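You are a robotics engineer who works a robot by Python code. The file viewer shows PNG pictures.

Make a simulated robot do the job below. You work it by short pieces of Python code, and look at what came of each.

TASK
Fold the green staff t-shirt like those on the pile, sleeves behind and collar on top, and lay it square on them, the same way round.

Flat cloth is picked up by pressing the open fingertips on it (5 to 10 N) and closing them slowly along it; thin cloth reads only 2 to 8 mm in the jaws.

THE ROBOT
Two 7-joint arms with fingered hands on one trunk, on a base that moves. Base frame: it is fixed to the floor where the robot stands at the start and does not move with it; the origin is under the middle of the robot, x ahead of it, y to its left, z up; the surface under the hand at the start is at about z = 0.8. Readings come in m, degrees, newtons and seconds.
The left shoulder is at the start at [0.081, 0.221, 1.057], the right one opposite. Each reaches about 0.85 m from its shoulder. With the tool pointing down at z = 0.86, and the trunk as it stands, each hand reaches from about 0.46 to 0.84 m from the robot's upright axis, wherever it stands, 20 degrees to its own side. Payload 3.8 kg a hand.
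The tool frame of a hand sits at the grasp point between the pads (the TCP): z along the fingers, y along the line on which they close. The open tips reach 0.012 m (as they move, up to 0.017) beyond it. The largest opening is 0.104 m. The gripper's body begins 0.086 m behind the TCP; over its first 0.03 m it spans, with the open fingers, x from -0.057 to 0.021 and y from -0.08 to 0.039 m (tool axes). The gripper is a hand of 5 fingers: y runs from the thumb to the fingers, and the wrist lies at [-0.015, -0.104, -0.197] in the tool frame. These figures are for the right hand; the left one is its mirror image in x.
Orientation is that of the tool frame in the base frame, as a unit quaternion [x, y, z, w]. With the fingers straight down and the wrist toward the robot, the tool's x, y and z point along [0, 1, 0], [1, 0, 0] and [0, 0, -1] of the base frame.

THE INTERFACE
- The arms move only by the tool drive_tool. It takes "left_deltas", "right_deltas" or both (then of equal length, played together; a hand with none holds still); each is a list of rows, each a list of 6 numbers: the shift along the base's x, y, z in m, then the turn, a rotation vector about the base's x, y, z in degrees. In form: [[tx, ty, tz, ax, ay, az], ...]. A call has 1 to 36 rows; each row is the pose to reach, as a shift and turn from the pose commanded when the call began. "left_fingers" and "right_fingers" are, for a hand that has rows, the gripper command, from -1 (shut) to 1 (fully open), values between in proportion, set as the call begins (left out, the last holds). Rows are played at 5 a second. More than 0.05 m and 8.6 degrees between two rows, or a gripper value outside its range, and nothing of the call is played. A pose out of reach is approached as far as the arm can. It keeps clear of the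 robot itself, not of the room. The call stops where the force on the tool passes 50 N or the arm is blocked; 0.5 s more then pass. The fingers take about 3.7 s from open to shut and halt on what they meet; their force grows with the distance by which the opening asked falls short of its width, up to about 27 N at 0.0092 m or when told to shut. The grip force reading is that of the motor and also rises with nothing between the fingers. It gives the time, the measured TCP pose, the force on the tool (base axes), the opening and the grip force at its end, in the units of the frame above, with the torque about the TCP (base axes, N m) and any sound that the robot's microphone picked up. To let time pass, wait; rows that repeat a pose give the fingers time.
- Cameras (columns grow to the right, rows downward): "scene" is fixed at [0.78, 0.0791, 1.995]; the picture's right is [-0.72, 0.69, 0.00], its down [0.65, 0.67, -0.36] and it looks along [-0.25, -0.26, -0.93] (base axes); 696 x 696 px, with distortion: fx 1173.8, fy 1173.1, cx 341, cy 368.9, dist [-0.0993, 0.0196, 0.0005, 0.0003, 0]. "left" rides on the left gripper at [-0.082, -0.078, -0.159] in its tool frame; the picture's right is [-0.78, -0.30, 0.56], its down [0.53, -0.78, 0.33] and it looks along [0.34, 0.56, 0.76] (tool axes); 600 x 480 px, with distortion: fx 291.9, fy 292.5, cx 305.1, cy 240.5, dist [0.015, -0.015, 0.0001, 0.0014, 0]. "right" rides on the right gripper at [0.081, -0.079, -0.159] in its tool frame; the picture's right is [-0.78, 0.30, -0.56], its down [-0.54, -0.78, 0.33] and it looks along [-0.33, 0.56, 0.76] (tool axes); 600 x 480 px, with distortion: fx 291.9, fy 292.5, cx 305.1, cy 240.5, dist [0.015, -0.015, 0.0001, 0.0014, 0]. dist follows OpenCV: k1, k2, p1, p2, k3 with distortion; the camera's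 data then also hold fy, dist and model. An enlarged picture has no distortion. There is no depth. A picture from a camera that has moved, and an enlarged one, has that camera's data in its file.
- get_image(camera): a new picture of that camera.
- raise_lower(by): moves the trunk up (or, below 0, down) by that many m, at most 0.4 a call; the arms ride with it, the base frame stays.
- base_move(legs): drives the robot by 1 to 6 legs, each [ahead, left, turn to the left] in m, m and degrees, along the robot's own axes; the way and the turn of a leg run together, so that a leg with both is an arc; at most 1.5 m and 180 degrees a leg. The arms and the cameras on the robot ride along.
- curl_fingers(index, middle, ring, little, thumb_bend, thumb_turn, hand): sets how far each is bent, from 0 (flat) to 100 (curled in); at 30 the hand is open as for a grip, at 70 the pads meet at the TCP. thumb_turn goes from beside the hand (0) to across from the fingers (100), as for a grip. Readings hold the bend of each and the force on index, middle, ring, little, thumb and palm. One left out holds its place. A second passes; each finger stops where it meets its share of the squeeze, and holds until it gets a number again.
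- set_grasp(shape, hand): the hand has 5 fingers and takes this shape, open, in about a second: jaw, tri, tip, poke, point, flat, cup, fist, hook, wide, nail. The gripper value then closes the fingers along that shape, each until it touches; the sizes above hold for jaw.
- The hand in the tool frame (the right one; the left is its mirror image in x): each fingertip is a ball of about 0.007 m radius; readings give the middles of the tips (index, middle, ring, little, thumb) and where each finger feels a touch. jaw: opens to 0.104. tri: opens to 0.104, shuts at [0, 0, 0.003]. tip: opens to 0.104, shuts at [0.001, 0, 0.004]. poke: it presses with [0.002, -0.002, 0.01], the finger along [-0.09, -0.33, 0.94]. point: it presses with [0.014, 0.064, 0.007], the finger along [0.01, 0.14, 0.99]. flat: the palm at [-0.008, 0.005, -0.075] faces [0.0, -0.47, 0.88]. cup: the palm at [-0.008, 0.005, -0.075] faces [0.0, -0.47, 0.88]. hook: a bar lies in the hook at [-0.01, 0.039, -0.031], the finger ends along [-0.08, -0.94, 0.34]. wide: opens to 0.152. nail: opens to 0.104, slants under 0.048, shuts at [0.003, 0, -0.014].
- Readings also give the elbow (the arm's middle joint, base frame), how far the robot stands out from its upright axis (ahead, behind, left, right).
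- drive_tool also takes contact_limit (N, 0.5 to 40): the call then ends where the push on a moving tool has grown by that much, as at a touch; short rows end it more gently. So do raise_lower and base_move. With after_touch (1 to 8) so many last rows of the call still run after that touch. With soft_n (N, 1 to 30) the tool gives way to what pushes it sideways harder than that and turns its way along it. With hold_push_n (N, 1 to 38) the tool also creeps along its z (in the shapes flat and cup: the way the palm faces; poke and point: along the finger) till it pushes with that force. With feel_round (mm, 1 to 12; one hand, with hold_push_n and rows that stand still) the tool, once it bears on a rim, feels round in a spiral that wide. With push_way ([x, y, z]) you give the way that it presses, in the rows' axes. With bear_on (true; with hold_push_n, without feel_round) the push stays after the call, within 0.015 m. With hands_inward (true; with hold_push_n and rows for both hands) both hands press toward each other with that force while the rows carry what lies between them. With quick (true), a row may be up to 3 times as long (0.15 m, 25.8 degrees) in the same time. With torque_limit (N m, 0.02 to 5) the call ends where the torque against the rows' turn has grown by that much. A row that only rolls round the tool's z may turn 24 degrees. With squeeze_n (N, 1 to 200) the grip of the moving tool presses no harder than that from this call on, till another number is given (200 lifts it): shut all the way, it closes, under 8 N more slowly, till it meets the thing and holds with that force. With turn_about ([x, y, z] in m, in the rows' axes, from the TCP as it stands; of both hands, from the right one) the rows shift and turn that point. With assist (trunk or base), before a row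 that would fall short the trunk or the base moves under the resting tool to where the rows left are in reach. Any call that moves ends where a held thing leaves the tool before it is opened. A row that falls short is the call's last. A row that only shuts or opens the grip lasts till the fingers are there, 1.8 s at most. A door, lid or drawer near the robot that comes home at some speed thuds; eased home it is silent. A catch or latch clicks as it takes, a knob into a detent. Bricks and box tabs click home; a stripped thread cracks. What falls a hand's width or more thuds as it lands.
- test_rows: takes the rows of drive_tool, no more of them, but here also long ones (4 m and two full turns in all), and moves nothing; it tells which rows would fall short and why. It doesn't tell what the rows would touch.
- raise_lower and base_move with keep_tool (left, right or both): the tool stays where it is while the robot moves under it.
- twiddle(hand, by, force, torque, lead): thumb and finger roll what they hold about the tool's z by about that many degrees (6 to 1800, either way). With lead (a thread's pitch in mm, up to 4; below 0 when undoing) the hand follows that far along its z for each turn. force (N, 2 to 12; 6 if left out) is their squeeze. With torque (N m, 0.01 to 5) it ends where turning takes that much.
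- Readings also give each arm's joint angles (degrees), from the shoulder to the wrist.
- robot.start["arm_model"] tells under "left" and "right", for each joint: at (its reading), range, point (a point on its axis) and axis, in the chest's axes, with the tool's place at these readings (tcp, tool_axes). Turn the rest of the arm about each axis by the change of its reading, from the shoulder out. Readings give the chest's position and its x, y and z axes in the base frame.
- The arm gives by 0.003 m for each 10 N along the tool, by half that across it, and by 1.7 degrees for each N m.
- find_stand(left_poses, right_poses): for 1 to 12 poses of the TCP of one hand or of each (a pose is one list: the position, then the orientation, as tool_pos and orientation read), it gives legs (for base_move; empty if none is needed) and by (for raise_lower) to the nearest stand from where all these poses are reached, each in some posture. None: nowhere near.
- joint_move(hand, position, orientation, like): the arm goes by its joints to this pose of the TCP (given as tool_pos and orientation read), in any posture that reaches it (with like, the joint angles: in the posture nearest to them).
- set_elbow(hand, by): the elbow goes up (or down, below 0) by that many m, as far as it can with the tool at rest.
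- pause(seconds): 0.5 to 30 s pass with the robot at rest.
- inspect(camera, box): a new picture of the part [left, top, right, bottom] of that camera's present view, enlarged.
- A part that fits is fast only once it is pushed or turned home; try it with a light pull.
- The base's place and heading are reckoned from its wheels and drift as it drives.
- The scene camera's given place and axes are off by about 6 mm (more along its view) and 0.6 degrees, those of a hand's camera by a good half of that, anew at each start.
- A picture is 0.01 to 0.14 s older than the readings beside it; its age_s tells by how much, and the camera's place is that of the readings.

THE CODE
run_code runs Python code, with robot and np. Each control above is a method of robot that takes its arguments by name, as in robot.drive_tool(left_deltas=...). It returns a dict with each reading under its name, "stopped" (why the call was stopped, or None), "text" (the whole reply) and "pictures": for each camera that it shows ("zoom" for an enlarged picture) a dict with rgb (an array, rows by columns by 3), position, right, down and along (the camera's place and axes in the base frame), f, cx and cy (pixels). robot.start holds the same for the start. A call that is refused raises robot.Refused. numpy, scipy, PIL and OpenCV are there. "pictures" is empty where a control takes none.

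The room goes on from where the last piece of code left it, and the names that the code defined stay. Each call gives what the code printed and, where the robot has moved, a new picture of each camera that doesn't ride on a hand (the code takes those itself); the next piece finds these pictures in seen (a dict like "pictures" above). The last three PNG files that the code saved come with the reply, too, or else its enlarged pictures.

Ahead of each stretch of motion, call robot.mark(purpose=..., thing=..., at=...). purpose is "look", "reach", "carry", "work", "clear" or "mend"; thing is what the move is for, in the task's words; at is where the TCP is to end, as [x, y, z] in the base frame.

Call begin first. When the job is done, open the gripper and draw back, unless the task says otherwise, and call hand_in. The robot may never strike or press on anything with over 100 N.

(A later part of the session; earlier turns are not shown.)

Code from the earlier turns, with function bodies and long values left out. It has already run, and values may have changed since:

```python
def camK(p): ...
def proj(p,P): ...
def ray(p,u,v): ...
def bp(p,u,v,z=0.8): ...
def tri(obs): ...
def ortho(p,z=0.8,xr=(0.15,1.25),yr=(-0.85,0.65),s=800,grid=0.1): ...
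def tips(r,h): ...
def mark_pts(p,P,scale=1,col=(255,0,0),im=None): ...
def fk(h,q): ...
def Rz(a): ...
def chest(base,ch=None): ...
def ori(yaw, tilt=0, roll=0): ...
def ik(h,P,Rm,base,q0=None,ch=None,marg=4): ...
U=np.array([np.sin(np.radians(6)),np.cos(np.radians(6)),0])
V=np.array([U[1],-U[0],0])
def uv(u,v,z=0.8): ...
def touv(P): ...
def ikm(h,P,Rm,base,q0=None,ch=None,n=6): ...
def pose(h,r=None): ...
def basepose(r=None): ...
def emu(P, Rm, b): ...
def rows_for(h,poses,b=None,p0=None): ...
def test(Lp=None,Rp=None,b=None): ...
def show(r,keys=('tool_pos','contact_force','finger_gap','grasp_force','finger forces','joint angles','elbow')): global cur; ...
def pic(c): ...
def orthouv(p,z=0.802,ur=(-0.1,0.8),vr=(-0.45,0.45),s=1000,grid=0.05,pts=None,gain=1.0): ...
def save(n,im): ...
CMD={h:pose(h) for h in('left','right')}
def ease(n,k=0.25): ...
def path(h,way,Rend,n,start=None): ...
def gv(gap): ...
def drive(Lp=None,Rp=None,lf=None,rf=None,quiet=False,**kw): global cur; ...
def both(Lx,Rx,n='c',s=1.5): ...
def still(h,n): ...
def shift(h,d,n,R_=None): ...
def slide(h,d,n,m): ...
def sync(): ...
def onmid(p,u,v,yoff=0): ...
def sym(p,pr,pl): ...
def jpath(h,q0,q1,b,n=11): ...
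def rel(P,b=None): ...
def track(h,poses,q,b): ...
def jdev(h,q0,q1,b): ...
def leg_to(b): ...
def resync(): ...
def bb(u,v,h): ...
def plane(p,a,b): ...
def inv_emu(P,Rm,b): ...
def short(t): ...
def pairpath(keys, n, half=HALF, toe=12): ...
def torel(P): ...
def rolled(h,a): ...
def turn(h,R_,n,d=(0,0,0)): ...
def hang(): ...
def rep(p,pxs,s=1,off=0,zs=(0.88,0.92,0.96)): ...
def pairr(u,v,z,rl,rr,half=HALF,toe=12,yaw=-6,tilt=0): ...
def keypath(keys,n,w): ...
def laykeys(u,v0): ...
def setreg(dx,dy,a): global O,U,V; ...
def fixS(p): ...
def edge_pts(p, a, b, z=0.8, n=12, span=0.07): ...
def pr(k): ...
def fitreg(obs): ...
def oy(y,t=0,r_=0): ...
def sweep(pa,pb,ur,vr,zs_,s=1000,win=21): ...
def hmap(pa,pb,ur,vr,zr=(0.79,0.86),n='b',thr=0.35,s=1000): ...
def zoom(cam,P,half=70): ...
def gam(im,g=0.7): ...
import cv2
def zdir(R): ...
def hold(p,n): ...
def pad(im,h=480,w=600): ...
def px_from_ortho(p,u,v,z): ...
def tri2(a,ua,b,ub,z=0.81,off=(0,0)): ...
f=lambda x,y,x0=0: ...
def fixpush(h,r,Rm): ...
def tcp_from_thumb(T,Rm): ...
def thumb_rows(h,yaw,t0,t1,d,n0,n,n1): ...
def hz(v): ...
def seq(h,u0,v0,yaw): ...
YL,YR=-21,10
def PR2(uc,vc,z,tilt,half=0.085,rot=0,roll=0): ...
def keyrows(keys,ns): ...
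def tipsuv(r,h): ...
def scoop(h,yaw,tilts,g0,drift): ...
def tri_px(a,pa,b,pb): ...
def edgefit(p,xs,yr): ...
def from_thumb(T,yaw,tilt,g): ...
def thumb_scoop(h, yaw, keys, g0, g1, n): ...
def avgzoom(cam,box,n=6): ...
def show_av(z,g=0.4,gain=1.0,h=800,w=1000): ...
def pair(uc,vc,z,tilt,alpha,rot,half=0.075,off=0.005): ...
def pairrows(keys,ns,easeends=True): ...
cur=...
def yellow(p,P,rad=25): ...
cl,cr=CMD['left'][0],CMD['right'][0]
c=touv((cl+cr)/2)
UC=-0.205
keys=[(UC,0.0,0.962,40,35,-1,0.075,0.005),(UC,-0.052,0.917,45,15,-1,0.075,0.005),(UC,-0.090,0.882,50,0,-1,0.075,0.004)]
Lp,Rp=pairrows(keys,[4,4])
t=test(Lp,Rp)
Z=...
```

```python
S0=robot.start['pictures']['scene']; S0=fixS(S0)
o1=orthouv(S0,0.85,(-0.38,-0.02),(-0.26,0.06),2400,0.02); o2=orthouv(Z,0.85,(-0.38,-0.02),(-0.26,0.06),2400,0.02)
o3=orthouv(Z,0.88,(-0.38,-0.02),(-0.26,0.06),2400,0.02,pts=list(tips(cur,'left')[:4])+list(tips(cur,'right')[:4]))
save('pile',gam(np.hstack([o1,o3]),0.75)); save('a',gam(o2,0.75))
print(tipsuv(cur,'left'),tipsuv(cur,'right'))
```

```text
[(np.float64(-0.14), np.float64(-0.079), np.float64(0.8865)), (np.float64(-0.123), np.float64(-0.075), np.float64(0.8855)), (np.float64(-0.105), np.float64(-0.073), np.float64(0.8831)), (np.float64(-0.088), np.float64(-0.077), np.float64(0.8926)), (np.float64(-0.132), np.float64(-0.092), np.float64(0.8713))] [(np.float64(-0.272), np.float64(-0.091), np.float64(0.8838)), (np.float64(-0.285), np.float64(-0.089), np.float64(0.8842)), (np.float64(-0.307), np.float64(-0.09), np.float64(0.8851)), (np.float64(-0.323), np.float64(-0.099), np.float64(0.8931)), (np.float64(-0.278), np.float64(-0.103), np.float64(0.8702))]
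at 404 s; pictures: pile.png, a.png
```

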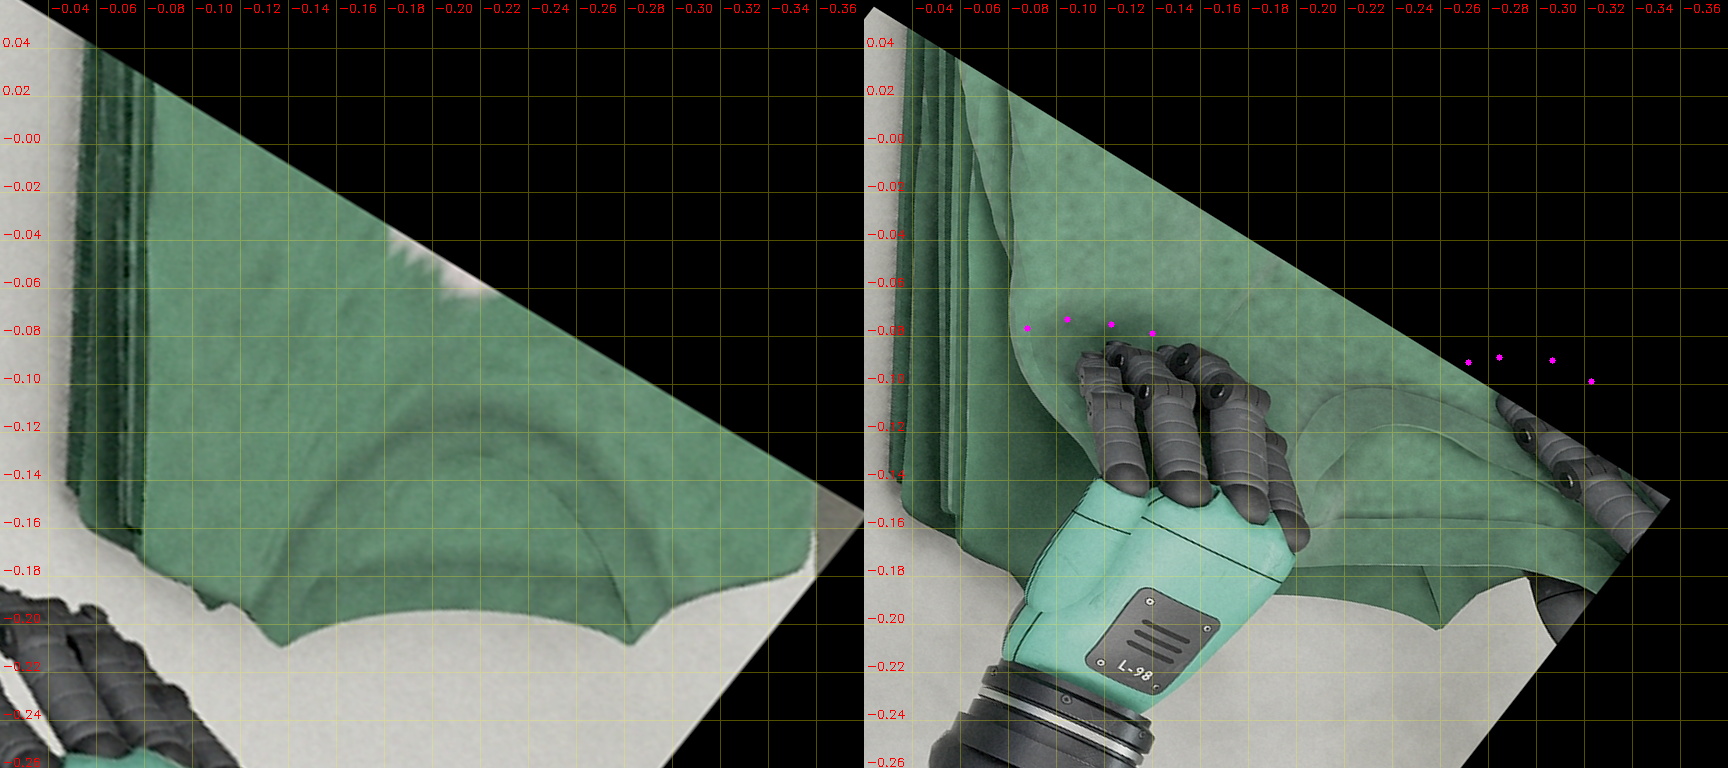

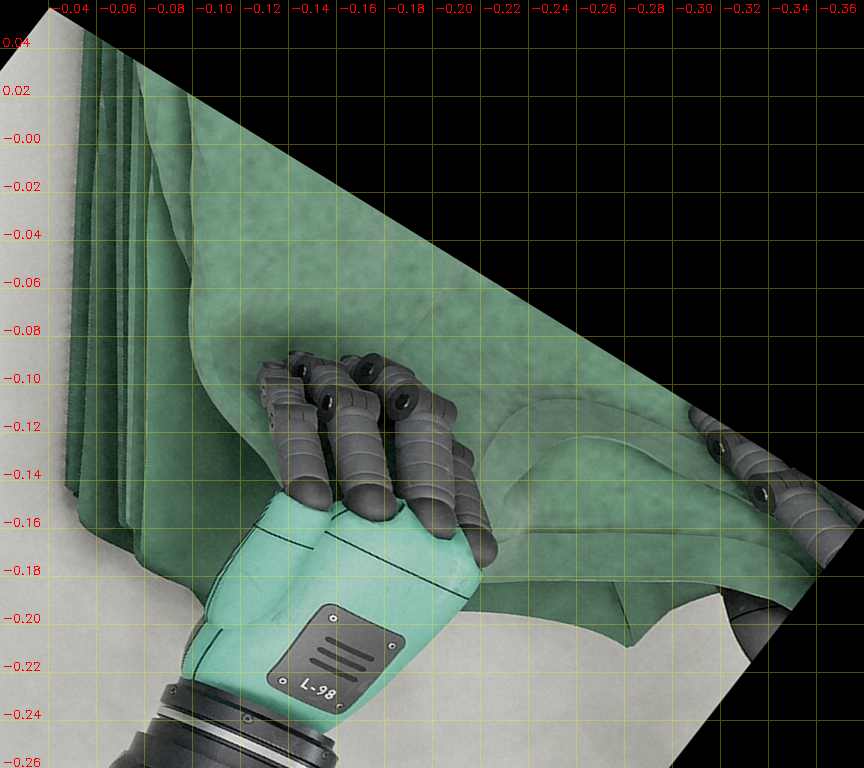

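```python
print([ (touv(CMD[h][0]),CMD[h][0][2]) for h in('left','right')])
a,b=pair(UC+0.007,-0.098,0.887,50,0,-1,0.075,0.004)
Lp=path('left',[a[0]],a[1],3); Rp=path('right',[b[0]],b[1],3)
def release_rows(p0,yaw,du,g1=0.05):
    P,Rm=p0; T0=P+Rm@np.array([0,-0.010,0.003]); out=[]
    back=[0,0,0.001,0.004,0.010,0.019,0.031,0.045,0.060,0.075,0.089,0.101,0.110,0.115]
    for k,s in enumerate(back):
        g=min(g1,0.004+0.0056*(k+1)); f=s/back[-1]
        out.append(from_thumb(T0-V*s+U*du*f+np.array([0,0,0.004*f]),yaw,50,g))
    return out
L2=release_rows(a,YL-8.5,0.012); R2=release_rows(b,YR-8.5,-0.008)
t=test(Lp+L2,Rp+R2); print(t); print(touv(L2[-1][0]),L2[-1][0][2])
if t.startswith('every'):
    r=drive(Lp,Rp,quiet=True); print(r['stopped'],r['left_contact_force'],r['right_contact_force'])
    if not r['stopped']:
        robot.mark(purpose='clear',thing='folded green staff t-shirt',at=[float(x) for x in L2[-1][0]])
        r=drive(L2,R2,lf=gv(0.05),rf=gv(0.05))
    L,R,S=hang()
    Z=fixS(robot.inspect(camera='scene',box=[0,0,300,300])['pictures']['zoom'])
    o3=orthouv(Z,0.87,(-0.38,-0.02),(-0.26,0.06),2400,0.02)
    save('a',gam(np.hstack([pad(Z['rgb'],768,768),o3]),0.75))
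```

```text
[(array([-0.13 , -0.085]), np.float64(0.882)), (array([-0.28 , -0.095]), np.float64(0.882))]
every row is in reach
[-0.117 -0.194] 0.9086190221917365
  NOTE ["left joints allow a turn about the tool's z of: [300.0, -50.0]", "right joints allow a turn about the tool's z of: [80.0, -100.0]"]
None [0.7, -1.5, 1.2] [0.8, 0.3, 0.7]
t 412.5 stopped None base [-0.037, -0.662, -5.3] chest [-0.0148, -0.6618, 1.1135]
left {'tool_pos': [0.4487, -0.6037, 0.9092], 'contact_force': [0.0, 0.3, 0.3], 'finger_gap': 0.0504, 'grasp_force': 0.1, 'finger forces': [0.0, 0.0, 0.0, 0.0, 0.0, 0.0], 'joint angles': [-2.0, 39.8, -17.4, 140.1, -8.4, -28.7, 39.7], 'elbow': [0.0359, -0.263, 0.8761]}
   uv [-0.116 -0.195]
right {'tool_pos': [0.4256, -0.7645, 0.9087], 'contact_force': [0.4, -0.2, -0.2], 'finger_gap': 0.05, 'grasp_force': 0.1, 'finger forces': [0.0, 0.0, 0.1, 0.1, 0.1, 0.1], 'joint angles': [21.6, 41.7, -51.9, 139.8, -42.1, -63.8, 68.7], 'elbow': [0.0501, -1.0669, 0.88]}
   uv [-0.278 -0.204]
  NOTE ["left joints allow a turn about the tool's z of: [40.0, -40.0]", "right joints allow a turn about the tool's z of: [90.0, -330.0]"]
at 413 s; pictures: scene, c.png, a.png
```

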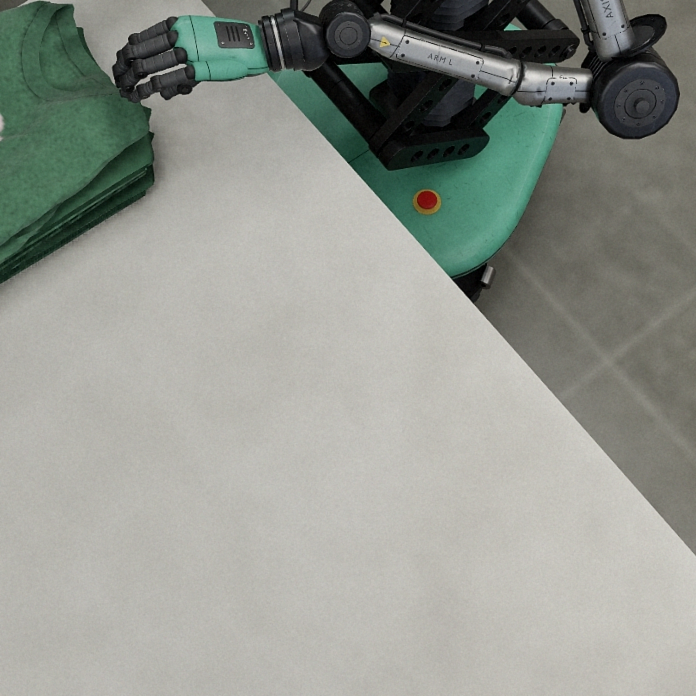

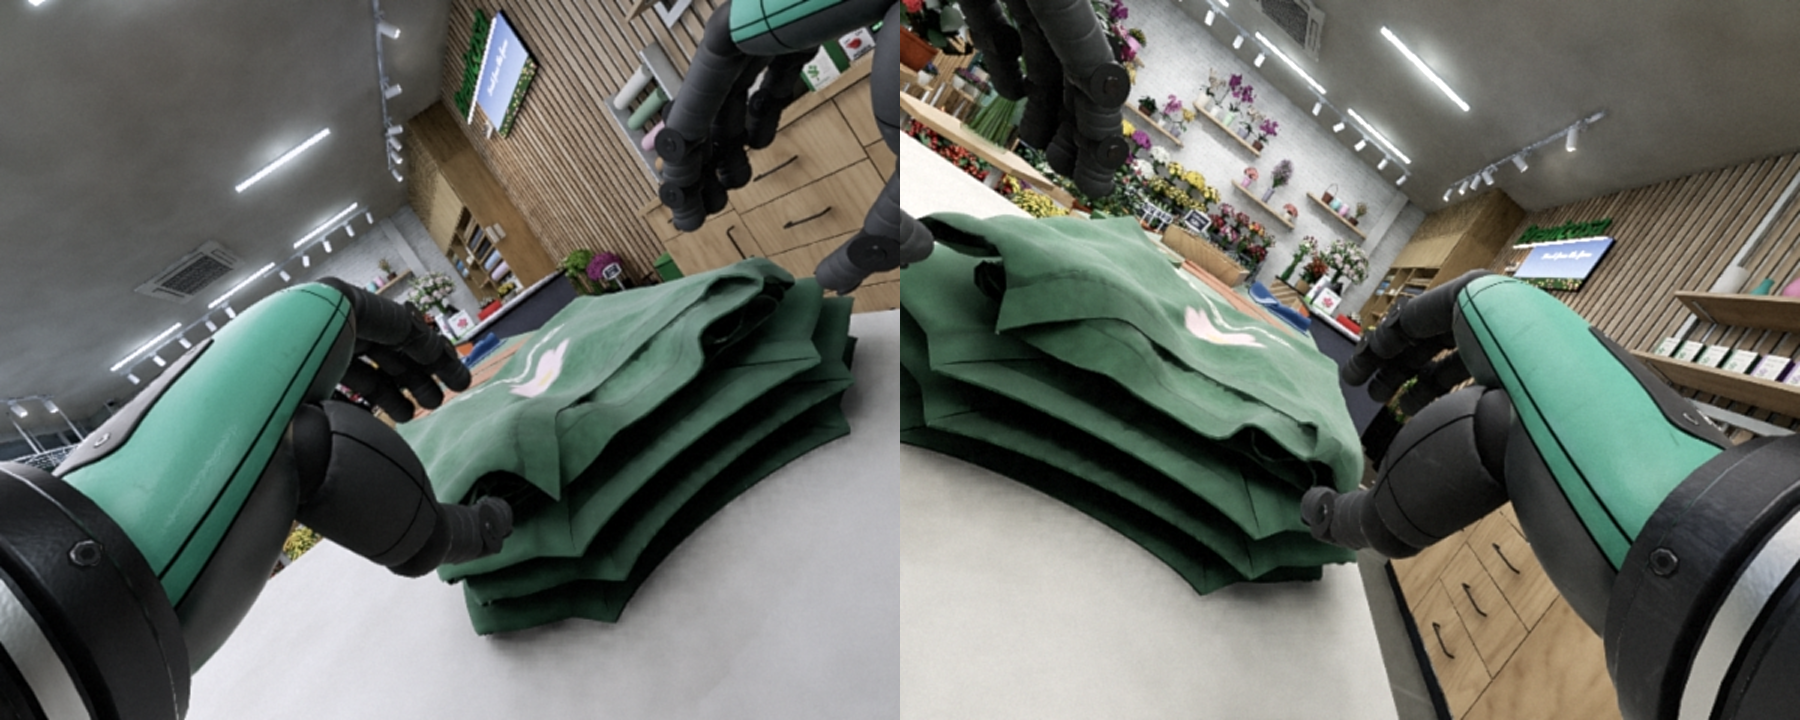

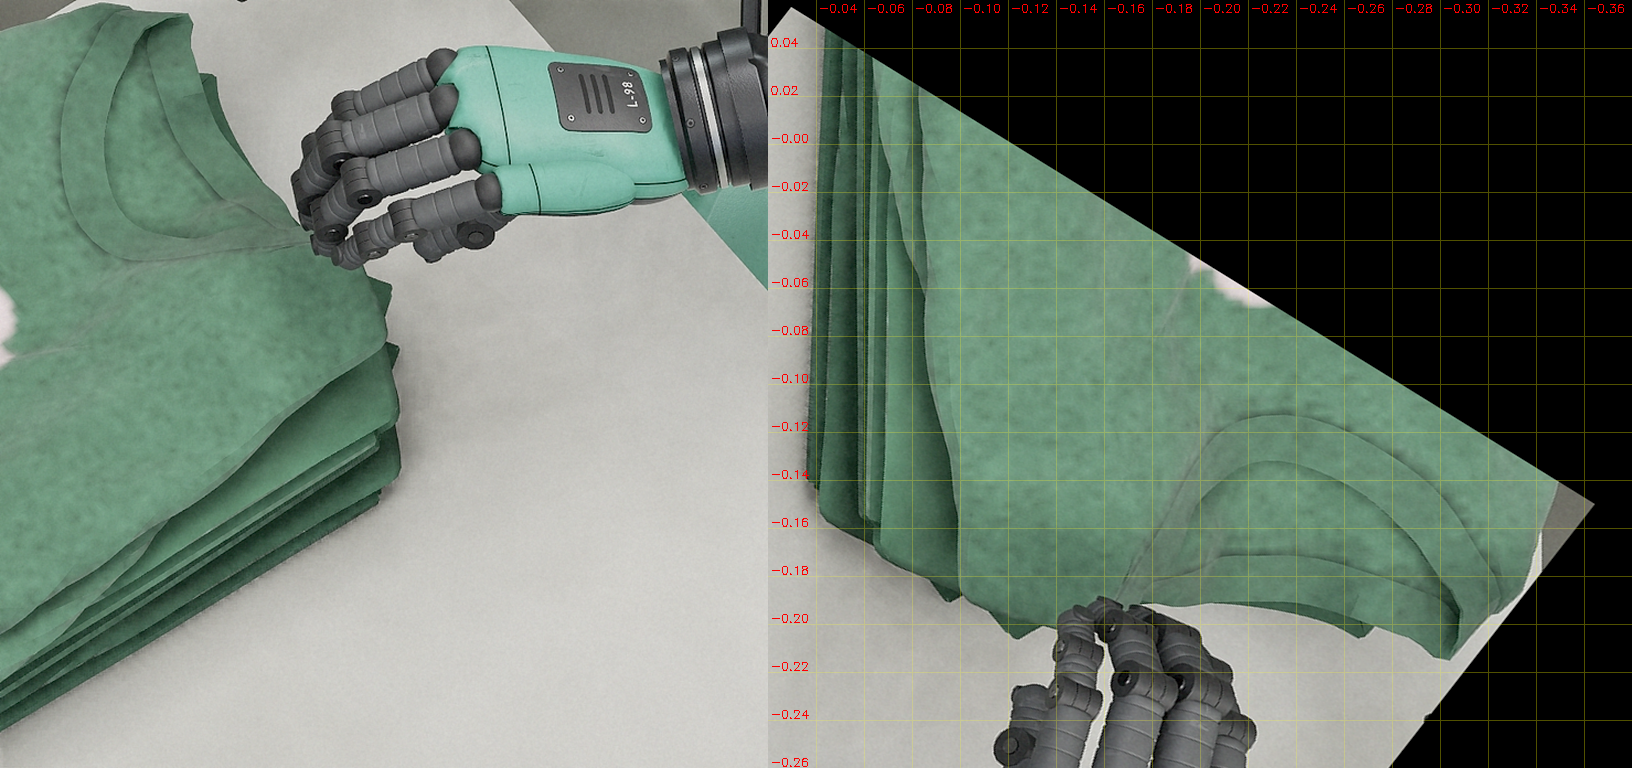

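```python
def camat(p,h,P,Rm):
    P0,R0=pose(h); q=dict(p); T=Rm@R0.T
    q['position']=P+T@(np.array(p['position'])-P0)
    for k in('right','down','along'): q[k]=T@np.array(p[k])
    return q
cor=np.array([uv(-0.06,0.163,0.87),uv(-0.34,0.163,0.87),uv(-0.34,-0.2,0.87),uv(-0.06,-0.2,0.87)])
IL=np.ascontiguousarray(L['rgb'].copy()); IR=np.ascontiguousarray(R['rgb'].copy())
cands=[((-0.07,-0.19,1.08,-20,5),(255,0,0)),((-0.05,-0.17,1.10,-30,-5),(255,255,0)),((-0.07,-0.17,1.08,-20,-10),(0,0,255))]
for (u,v,z,yw,tl),c in cands:
    a=(uv(u,v,z),oy(yw,tl)); b=(uv(-0.40-u,v,z),oy(-12-yw,tl))
    for I,p,h,e in((IL,L,'left',a),(IR,R,'right',b)):
        q=proj(camat(p,h,*e),cor); cv2.polylines(I,[q.astype(np.int32)],True,c,2)
    Lp=path('left',[uv(-0.105,-0.203,0.955),a[0]],a[1],14); Rp=path('right',[uv(-0.292,-0.212,0.955),b[0]],b[1],14)
    print(c,test(Lp,Rp)[:600])
save('a',np.hstack([IL,IR]))
```

```text
(255, 0, 0) left hand would fall short: row 3, 4, 5, 6, 7, 8, 9, 10, 11, 12, 13, 14 (row 3: joint 4 at its end (1 is at the shoulder); short by 0.008 m and 2.0 degrees; another posture of the arm reaches the last pose; with assist the robot looks for a place from which the rows are in reach)
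right hand would fall short: row 3, 4, 5, 6, 7, 8, 9, 10, 11, 12, 13, 14 (row 3: joint 4 at its end (1 is at the shoulder); short by 0.01 m and 2.0 degrees; another posture of the arm reaches the last pose; with assist the robot looks for a place from which the rows are in reach)
(255, 255, 0) left hand would fall short: row 3, 4, 5, 6, 7, 8, 9 (row 3: joint 4 at its end (1 is at the shoulder); short by 0.011 m and 3.0 degrees; another posture of the arm reaches the last pose; with assist the robot looks for a place from which the rows are in reach)
right hand would fall short: row 3, 4, 5, 6, 7, 8, 9, 10, 11, 12, 13, 14 (row 3: joint 4 at its end (1 is at the shoulder); short by 0.015 m and 4.0 degrees; another posture of the arm reaches the last pose; with assist the robot looks for a place from which the rows are in reach)
(0, 0, 255) left hand would fall short: row 3, 4, 5, 6, 7, 8, 9, 10 (row 3: joint 4 at its end (1 is at the shoulder); short by 0.01 m and 3.0 degrees; another posture of the arm reaches the last pose; with assist the robot looks for a place from which the rows are in reach)
right hand would fall short: row 3, 4, 5, 6, 7, 8, 9, 10, 11 (row 3: joint 4 at its end (1 is at the shoulder); short by 0.012 m and 4.0 degrees; another posture of the arm reaches the last pose; with assist the robot looks for a place from which the rows are in reach)
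at 413 s; pictures: scene, a.png
```

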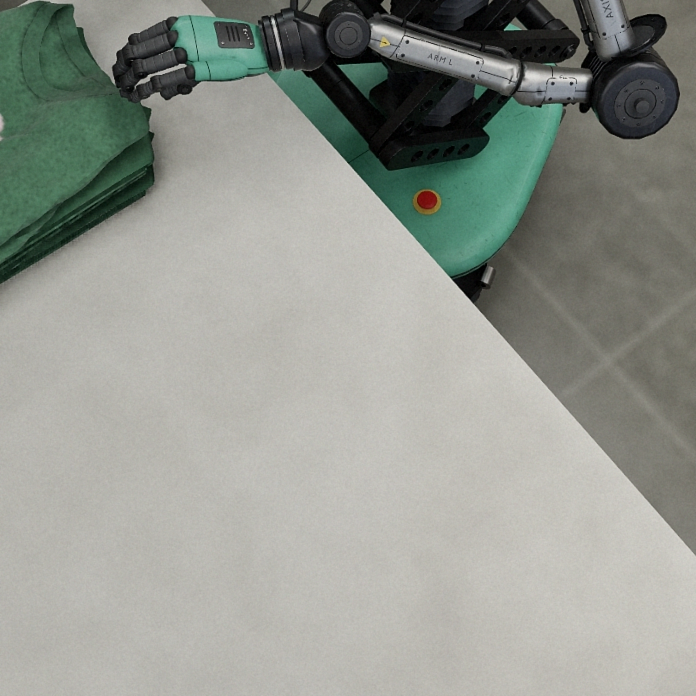

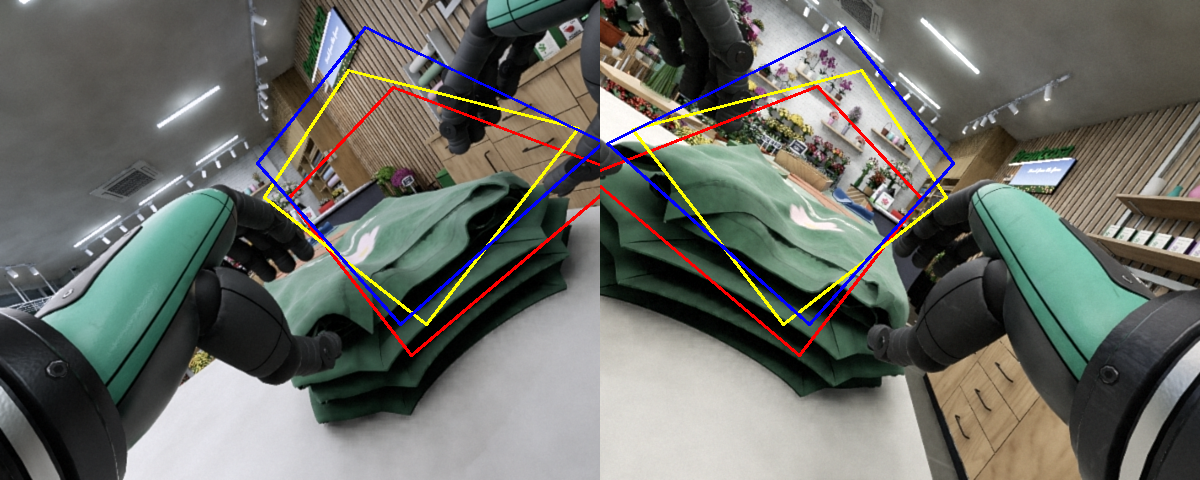

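```python
def rise(h,way,yaw0,yaw1,tilts,n):
    pp=path(h,way,CMD[h][1],n); out=[]
    for k,(P,_) in enumerate(pp):
        f=(k+1)/n; out.append((P,oy(yaw0+(yaw1-yaw0)*f,float(np.interp(f,[0,0.35,0.7,1],tilts)))))
    return out
for vv,zz in ((-0.16,1.11),(-0.14,1.12),(-0.12,1.12)):
    Lp=rise('left',[uv(-0.105,-0.192,0.96),uv(-0.04,vv,zz)],YL-8.5,-30,[50,24,6,-2],15)
    Rp=rise('right',[uv(-0.292,-0.197,0.96),uv(-0.36,vv,zz)],YR-8.5,18,[50,24,6,-2],15)
    t=test(Lp,Rp); print(vv,t[:500])
    if t.startswith('every'): break
for k,(P,Rm) in enumerate(Rp[:7]):
    g=min(0.104,0.05+0.0056*(k+1)); T=P+Rm@np.array([0,-(g/2+0.008),0.012]); F=P+Rm@np.array([0,(g/2+0.008),0.012]); print(np.round(touv(T),3),round(T[2],3),np.round(touv(F),3),round(F[2],3))
if t.startswith('every'):
    robot.mark(purpose='clear',thing='folded green staff t-shirt',at=[float(x) for x in Lp[-1][0]])
    r=drive(Lp,Rp,lf=1.0,rf=1.0)
    L,R,S=hang()
    o1=orthouv(L,0.87,(-0.42,0.03),(-0.26,0.24),1800,0.05); o2=orthouv(R,0.87,(-0.42,0.03),(-0.26,0.24),1800,0.05)
    save('pile',gam(np.hstack([o1,o2]),0.8))
```

```text
-0.16 every row is in reach
[-0.282 -0.22 ] 0.88 [-0.275 -0.17 ] 0.93
[-0.285 -0.224] 0.889 [-0.275 -0.166] 0.939
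[-0.29  -0.227] 0.903 [-0.277 -0.161] 0.951
[-0.297 -0.229] 0.922 [-0.281 -0.155] 0.966
[-0.305 -0.231] 0.94 [-0.285 -0.148] 0.981
[-0.313 -0.232] 0.959 [-0.291 -0.142] 0.995
[-0.322 -0.232] 0.977 [-0.296 -0.135] 1.009
t 416.0 stopped None base [-0.037, -0.662, -5.3] chest [-0.0138, -0.6618, 1.1121]
left {'tool_pos': [0.4897, -0.5302, 1.1107], 'contact_force': [0.0, 0.0, 0.5], 'finger_gap': 0.0955, 'grasp_force': 0.1, 'finger forces': [0.0, 0.1, 0.0, 0.0, 0.1, 0.0], 'joint angles': [88.5, 43.9, -37.2, 105.7, 73.2, -104.3, 24.6], 'elbow': [0.2828, -0.276, 1.08]}
   uv [-0.039 -0.16 ]
right {'tool_pos': [0.4618, -0.8494, 1.1094], 'contact_force': [-0.5, 0.1, -0.2], 'finger_gap': 0.096, 'grasp_force': 0.1, 'finger forces': [0.0, 0.1, 0.0, 0.1, 0.0, 0.1], 'joint angles': [89.9, 39.9, -39.5, 105.4, 71.6, -104.5, 27.8], 'elbow': [0.2251, -1.0791, 1.082]}
   uv [-0.359 -0.16 ]
  NOTE ["left joints allow a turn about the tool's z of: [100.0, -140.0]", "right joints allow a turn about the tool's z of: [140.0, -110.0]"]
at 416 s; pictures: scene, c.png, pile.png
```

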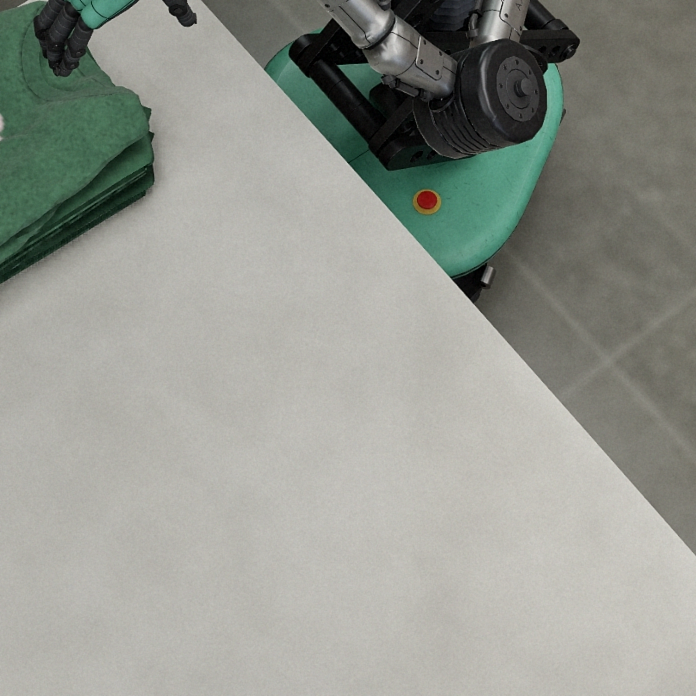

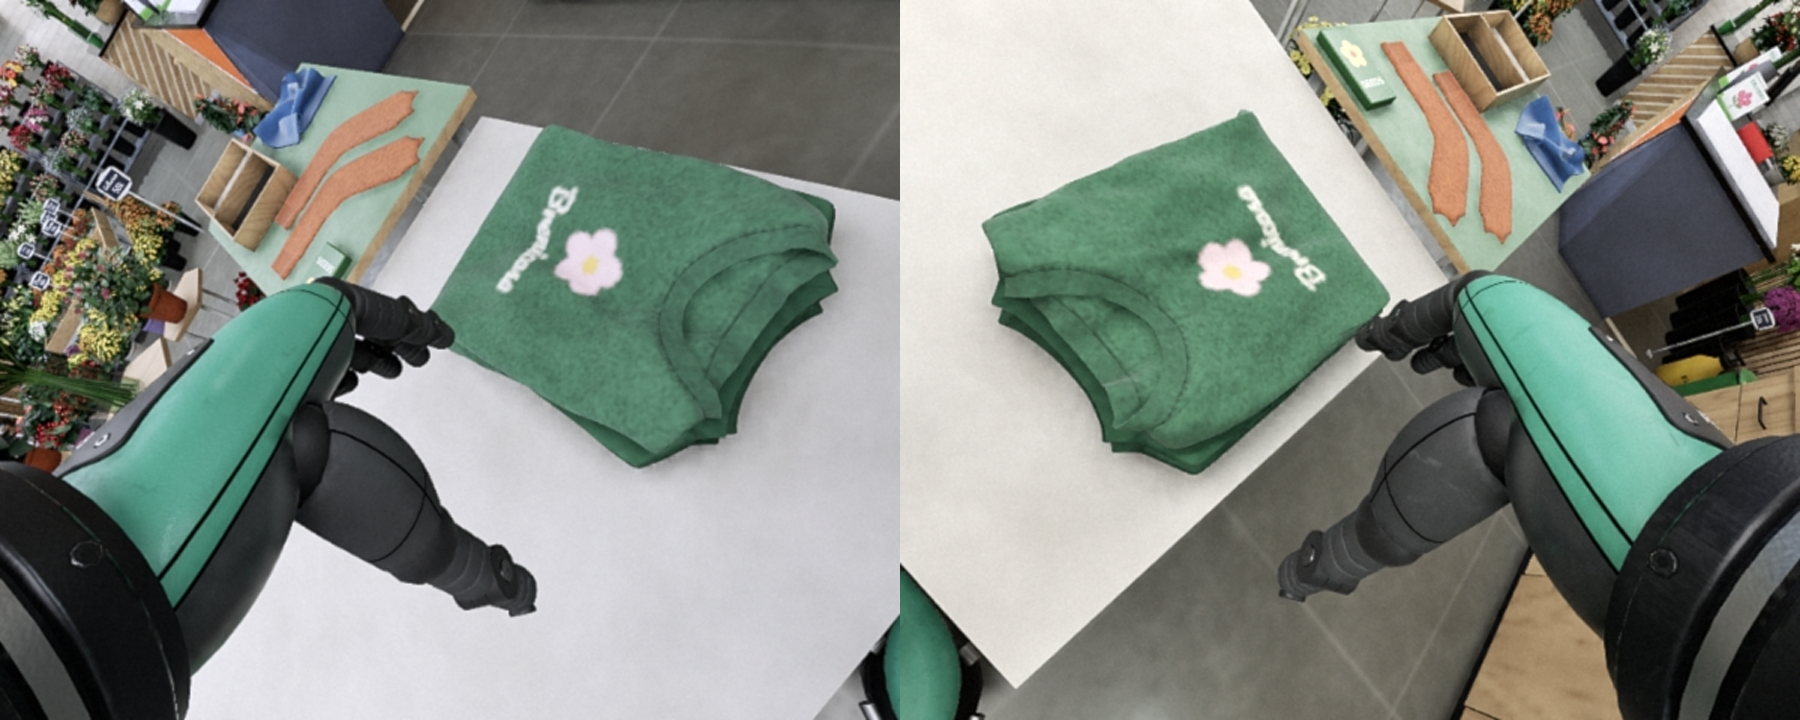

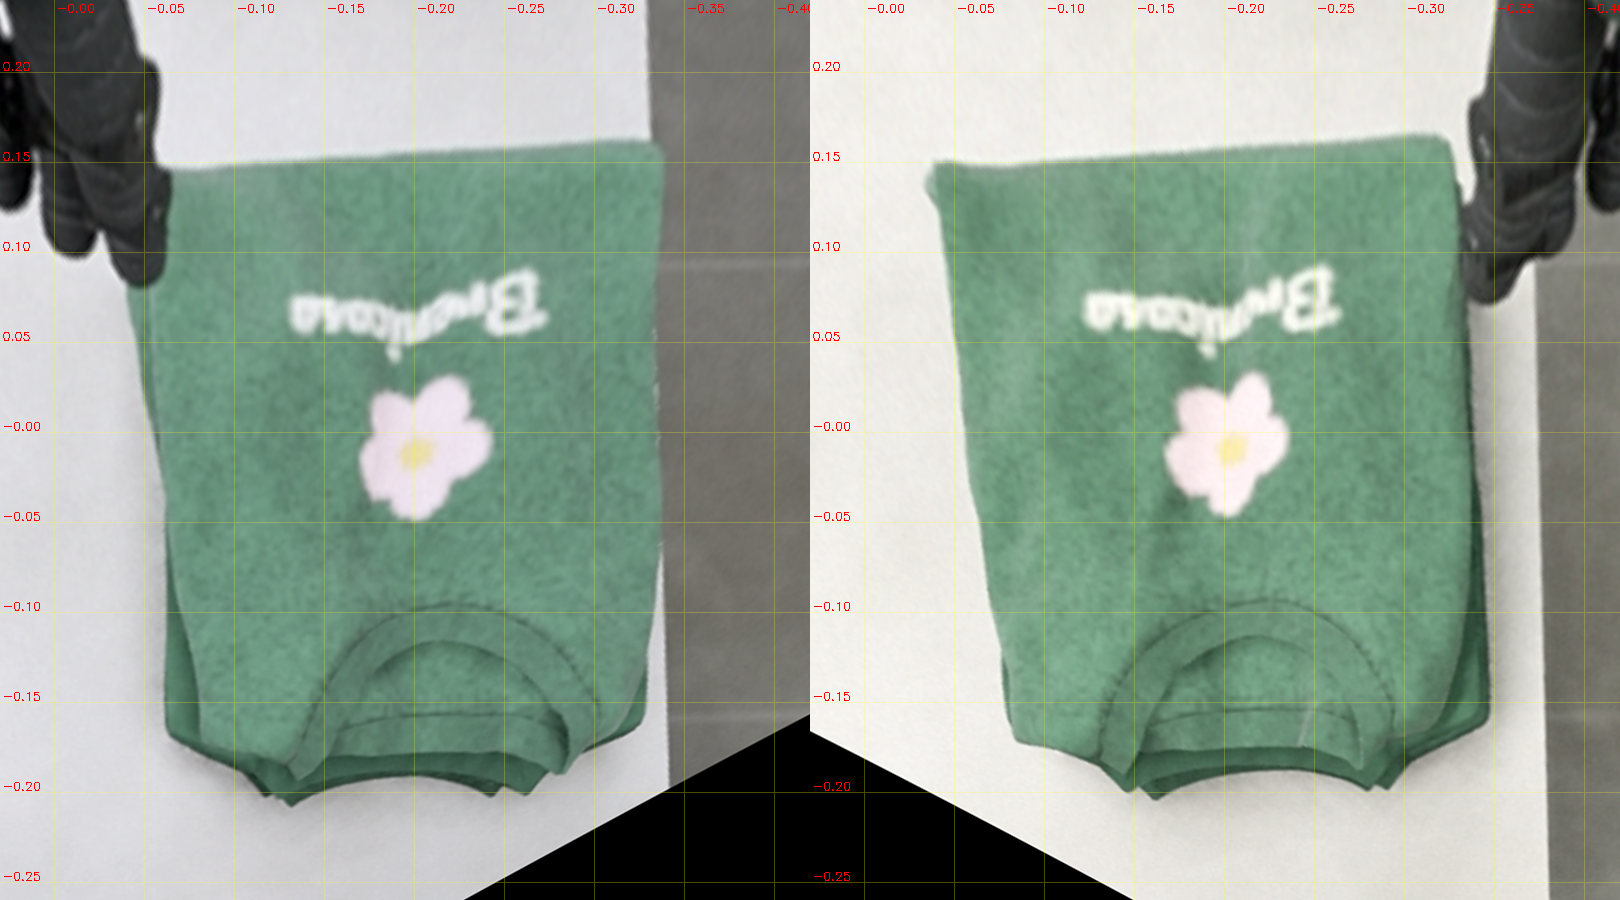

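```python
zl=robot.inspect(camera='left',box=[265,65,585,321])['pictures']['zoom']; zr=robot.inspect(camera='right',box=[30,65,350,321])['pictures']['zoom']
save('a',np.hstack([pad(gam(zl['rgb'],0.75),760,950),pad(gam(zr['rgb'],0.75),760,950)]))
def P_(p,u,v,z=0.87): return tuple(proj(p,uv(u,v,z))[0])
def o2uv(x,y,second=False):
    if second: x-=810
    return (0.03-x/1800,0.24-y/1800)
feat={'flower':((416,454),(1232,450)),'text i':((393,352),(1207,349)),'B':((535,275),(1328,270)),'a':((296,300),(1090,296)),'neck apex':((445,642),(1252,637)),'collar L':((304,779),(1128,791)),'collar R':((566,773),(1361,769)),'shoulder L':((203,736),(1016,739)),'fold R':((655,146),(1445,140))}
for k,(a,b) in feat.items(): print(k,tri_px(L,P_(L,*o2uv(*a)),R,P_(R,*o2uv(*b,True))))
print('pile collar tips',tri_px(L,P_(L,*o2uv(526,794)),R,P_(R,*o2uv(1369,790,True))))
Z=fixS(robot.inspect(camera='scene',box=[0,0,300,300])['pictures']['zoom']); save('b',gam(Z['rgb'],0.75))
```

```text
flower [-0.203  -0.007   0.8641  0.0018]
text i [-0.189   0.048   0.866   0.0013]
B [-0.26   0.075  0.886  0.002]
a [-0.133   0.062   0.8845  0.0016]
neck apex [-0.216  -0.116   0.8729  0.0025]
collar L [-0.141  -0.194   0.8568  0.0069]
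collar R [-0.277  -0.191   0.8841  0.0021]
shoulder L [-0.083  -0.169   0.8673  0.0017]
fold R [-0.322   0.141   0.8891  0.0022]
pile collar tips [-0.278  -0.195   0.8355  0.0022]
at 419 s; pictures: a.png, b.png
```

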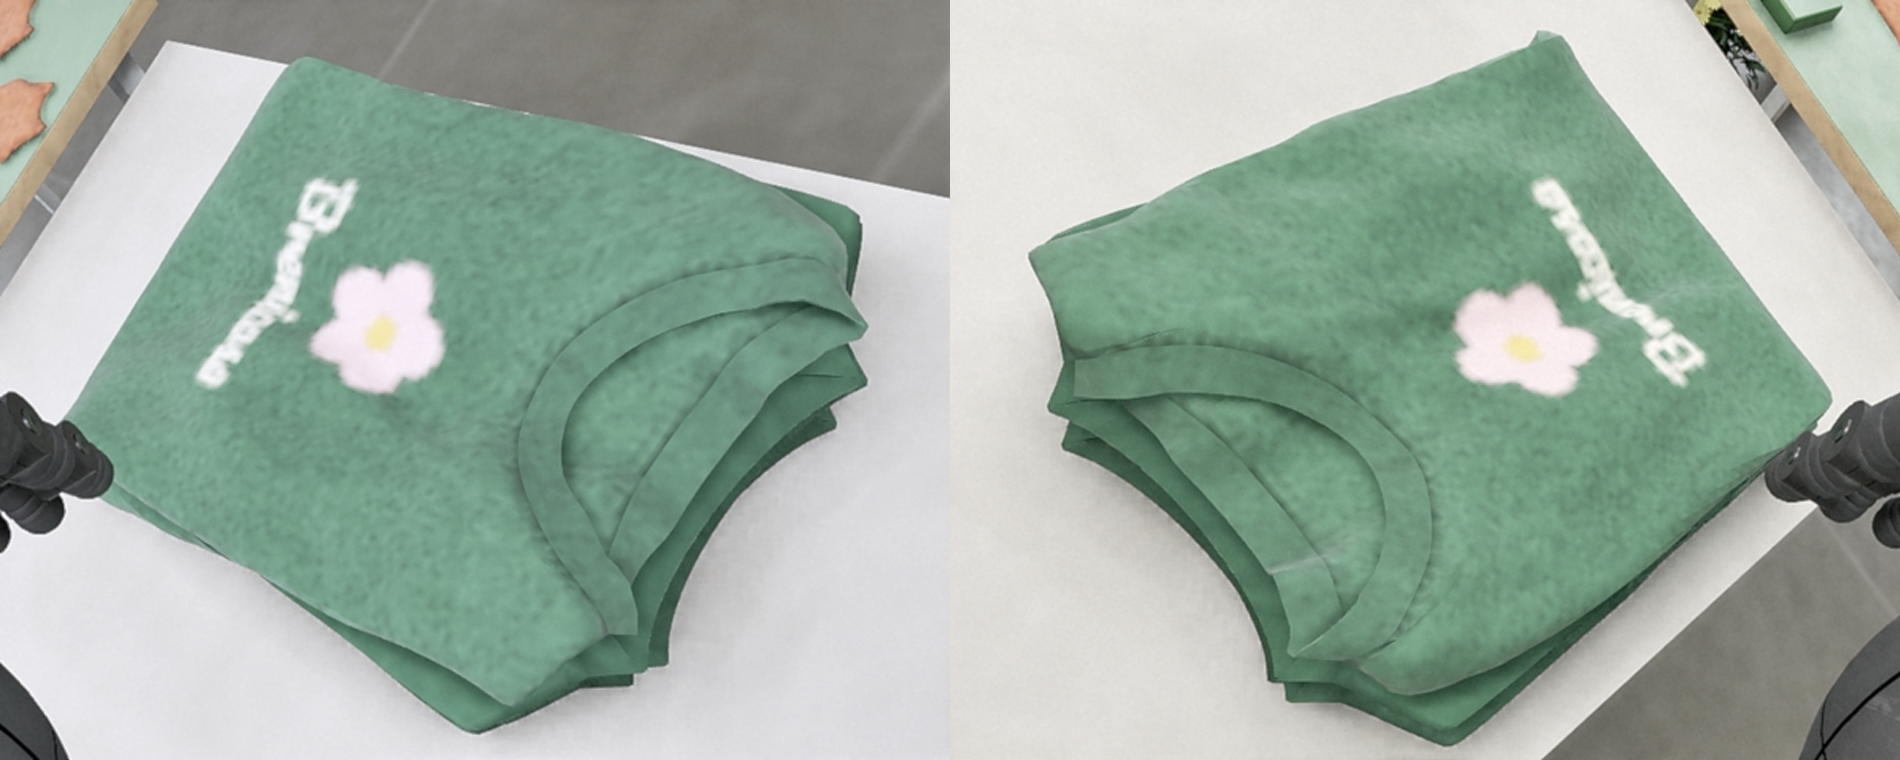

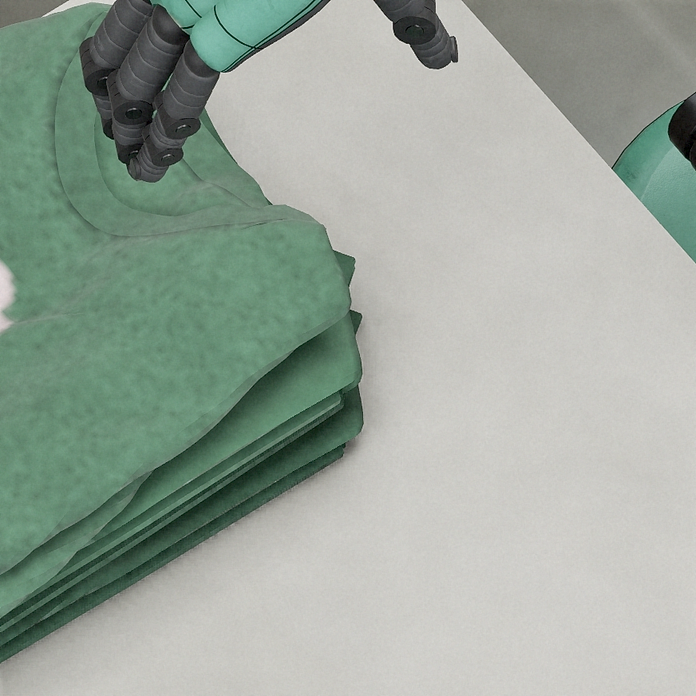

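Request:
hand_in()

```text
Handed in.
```

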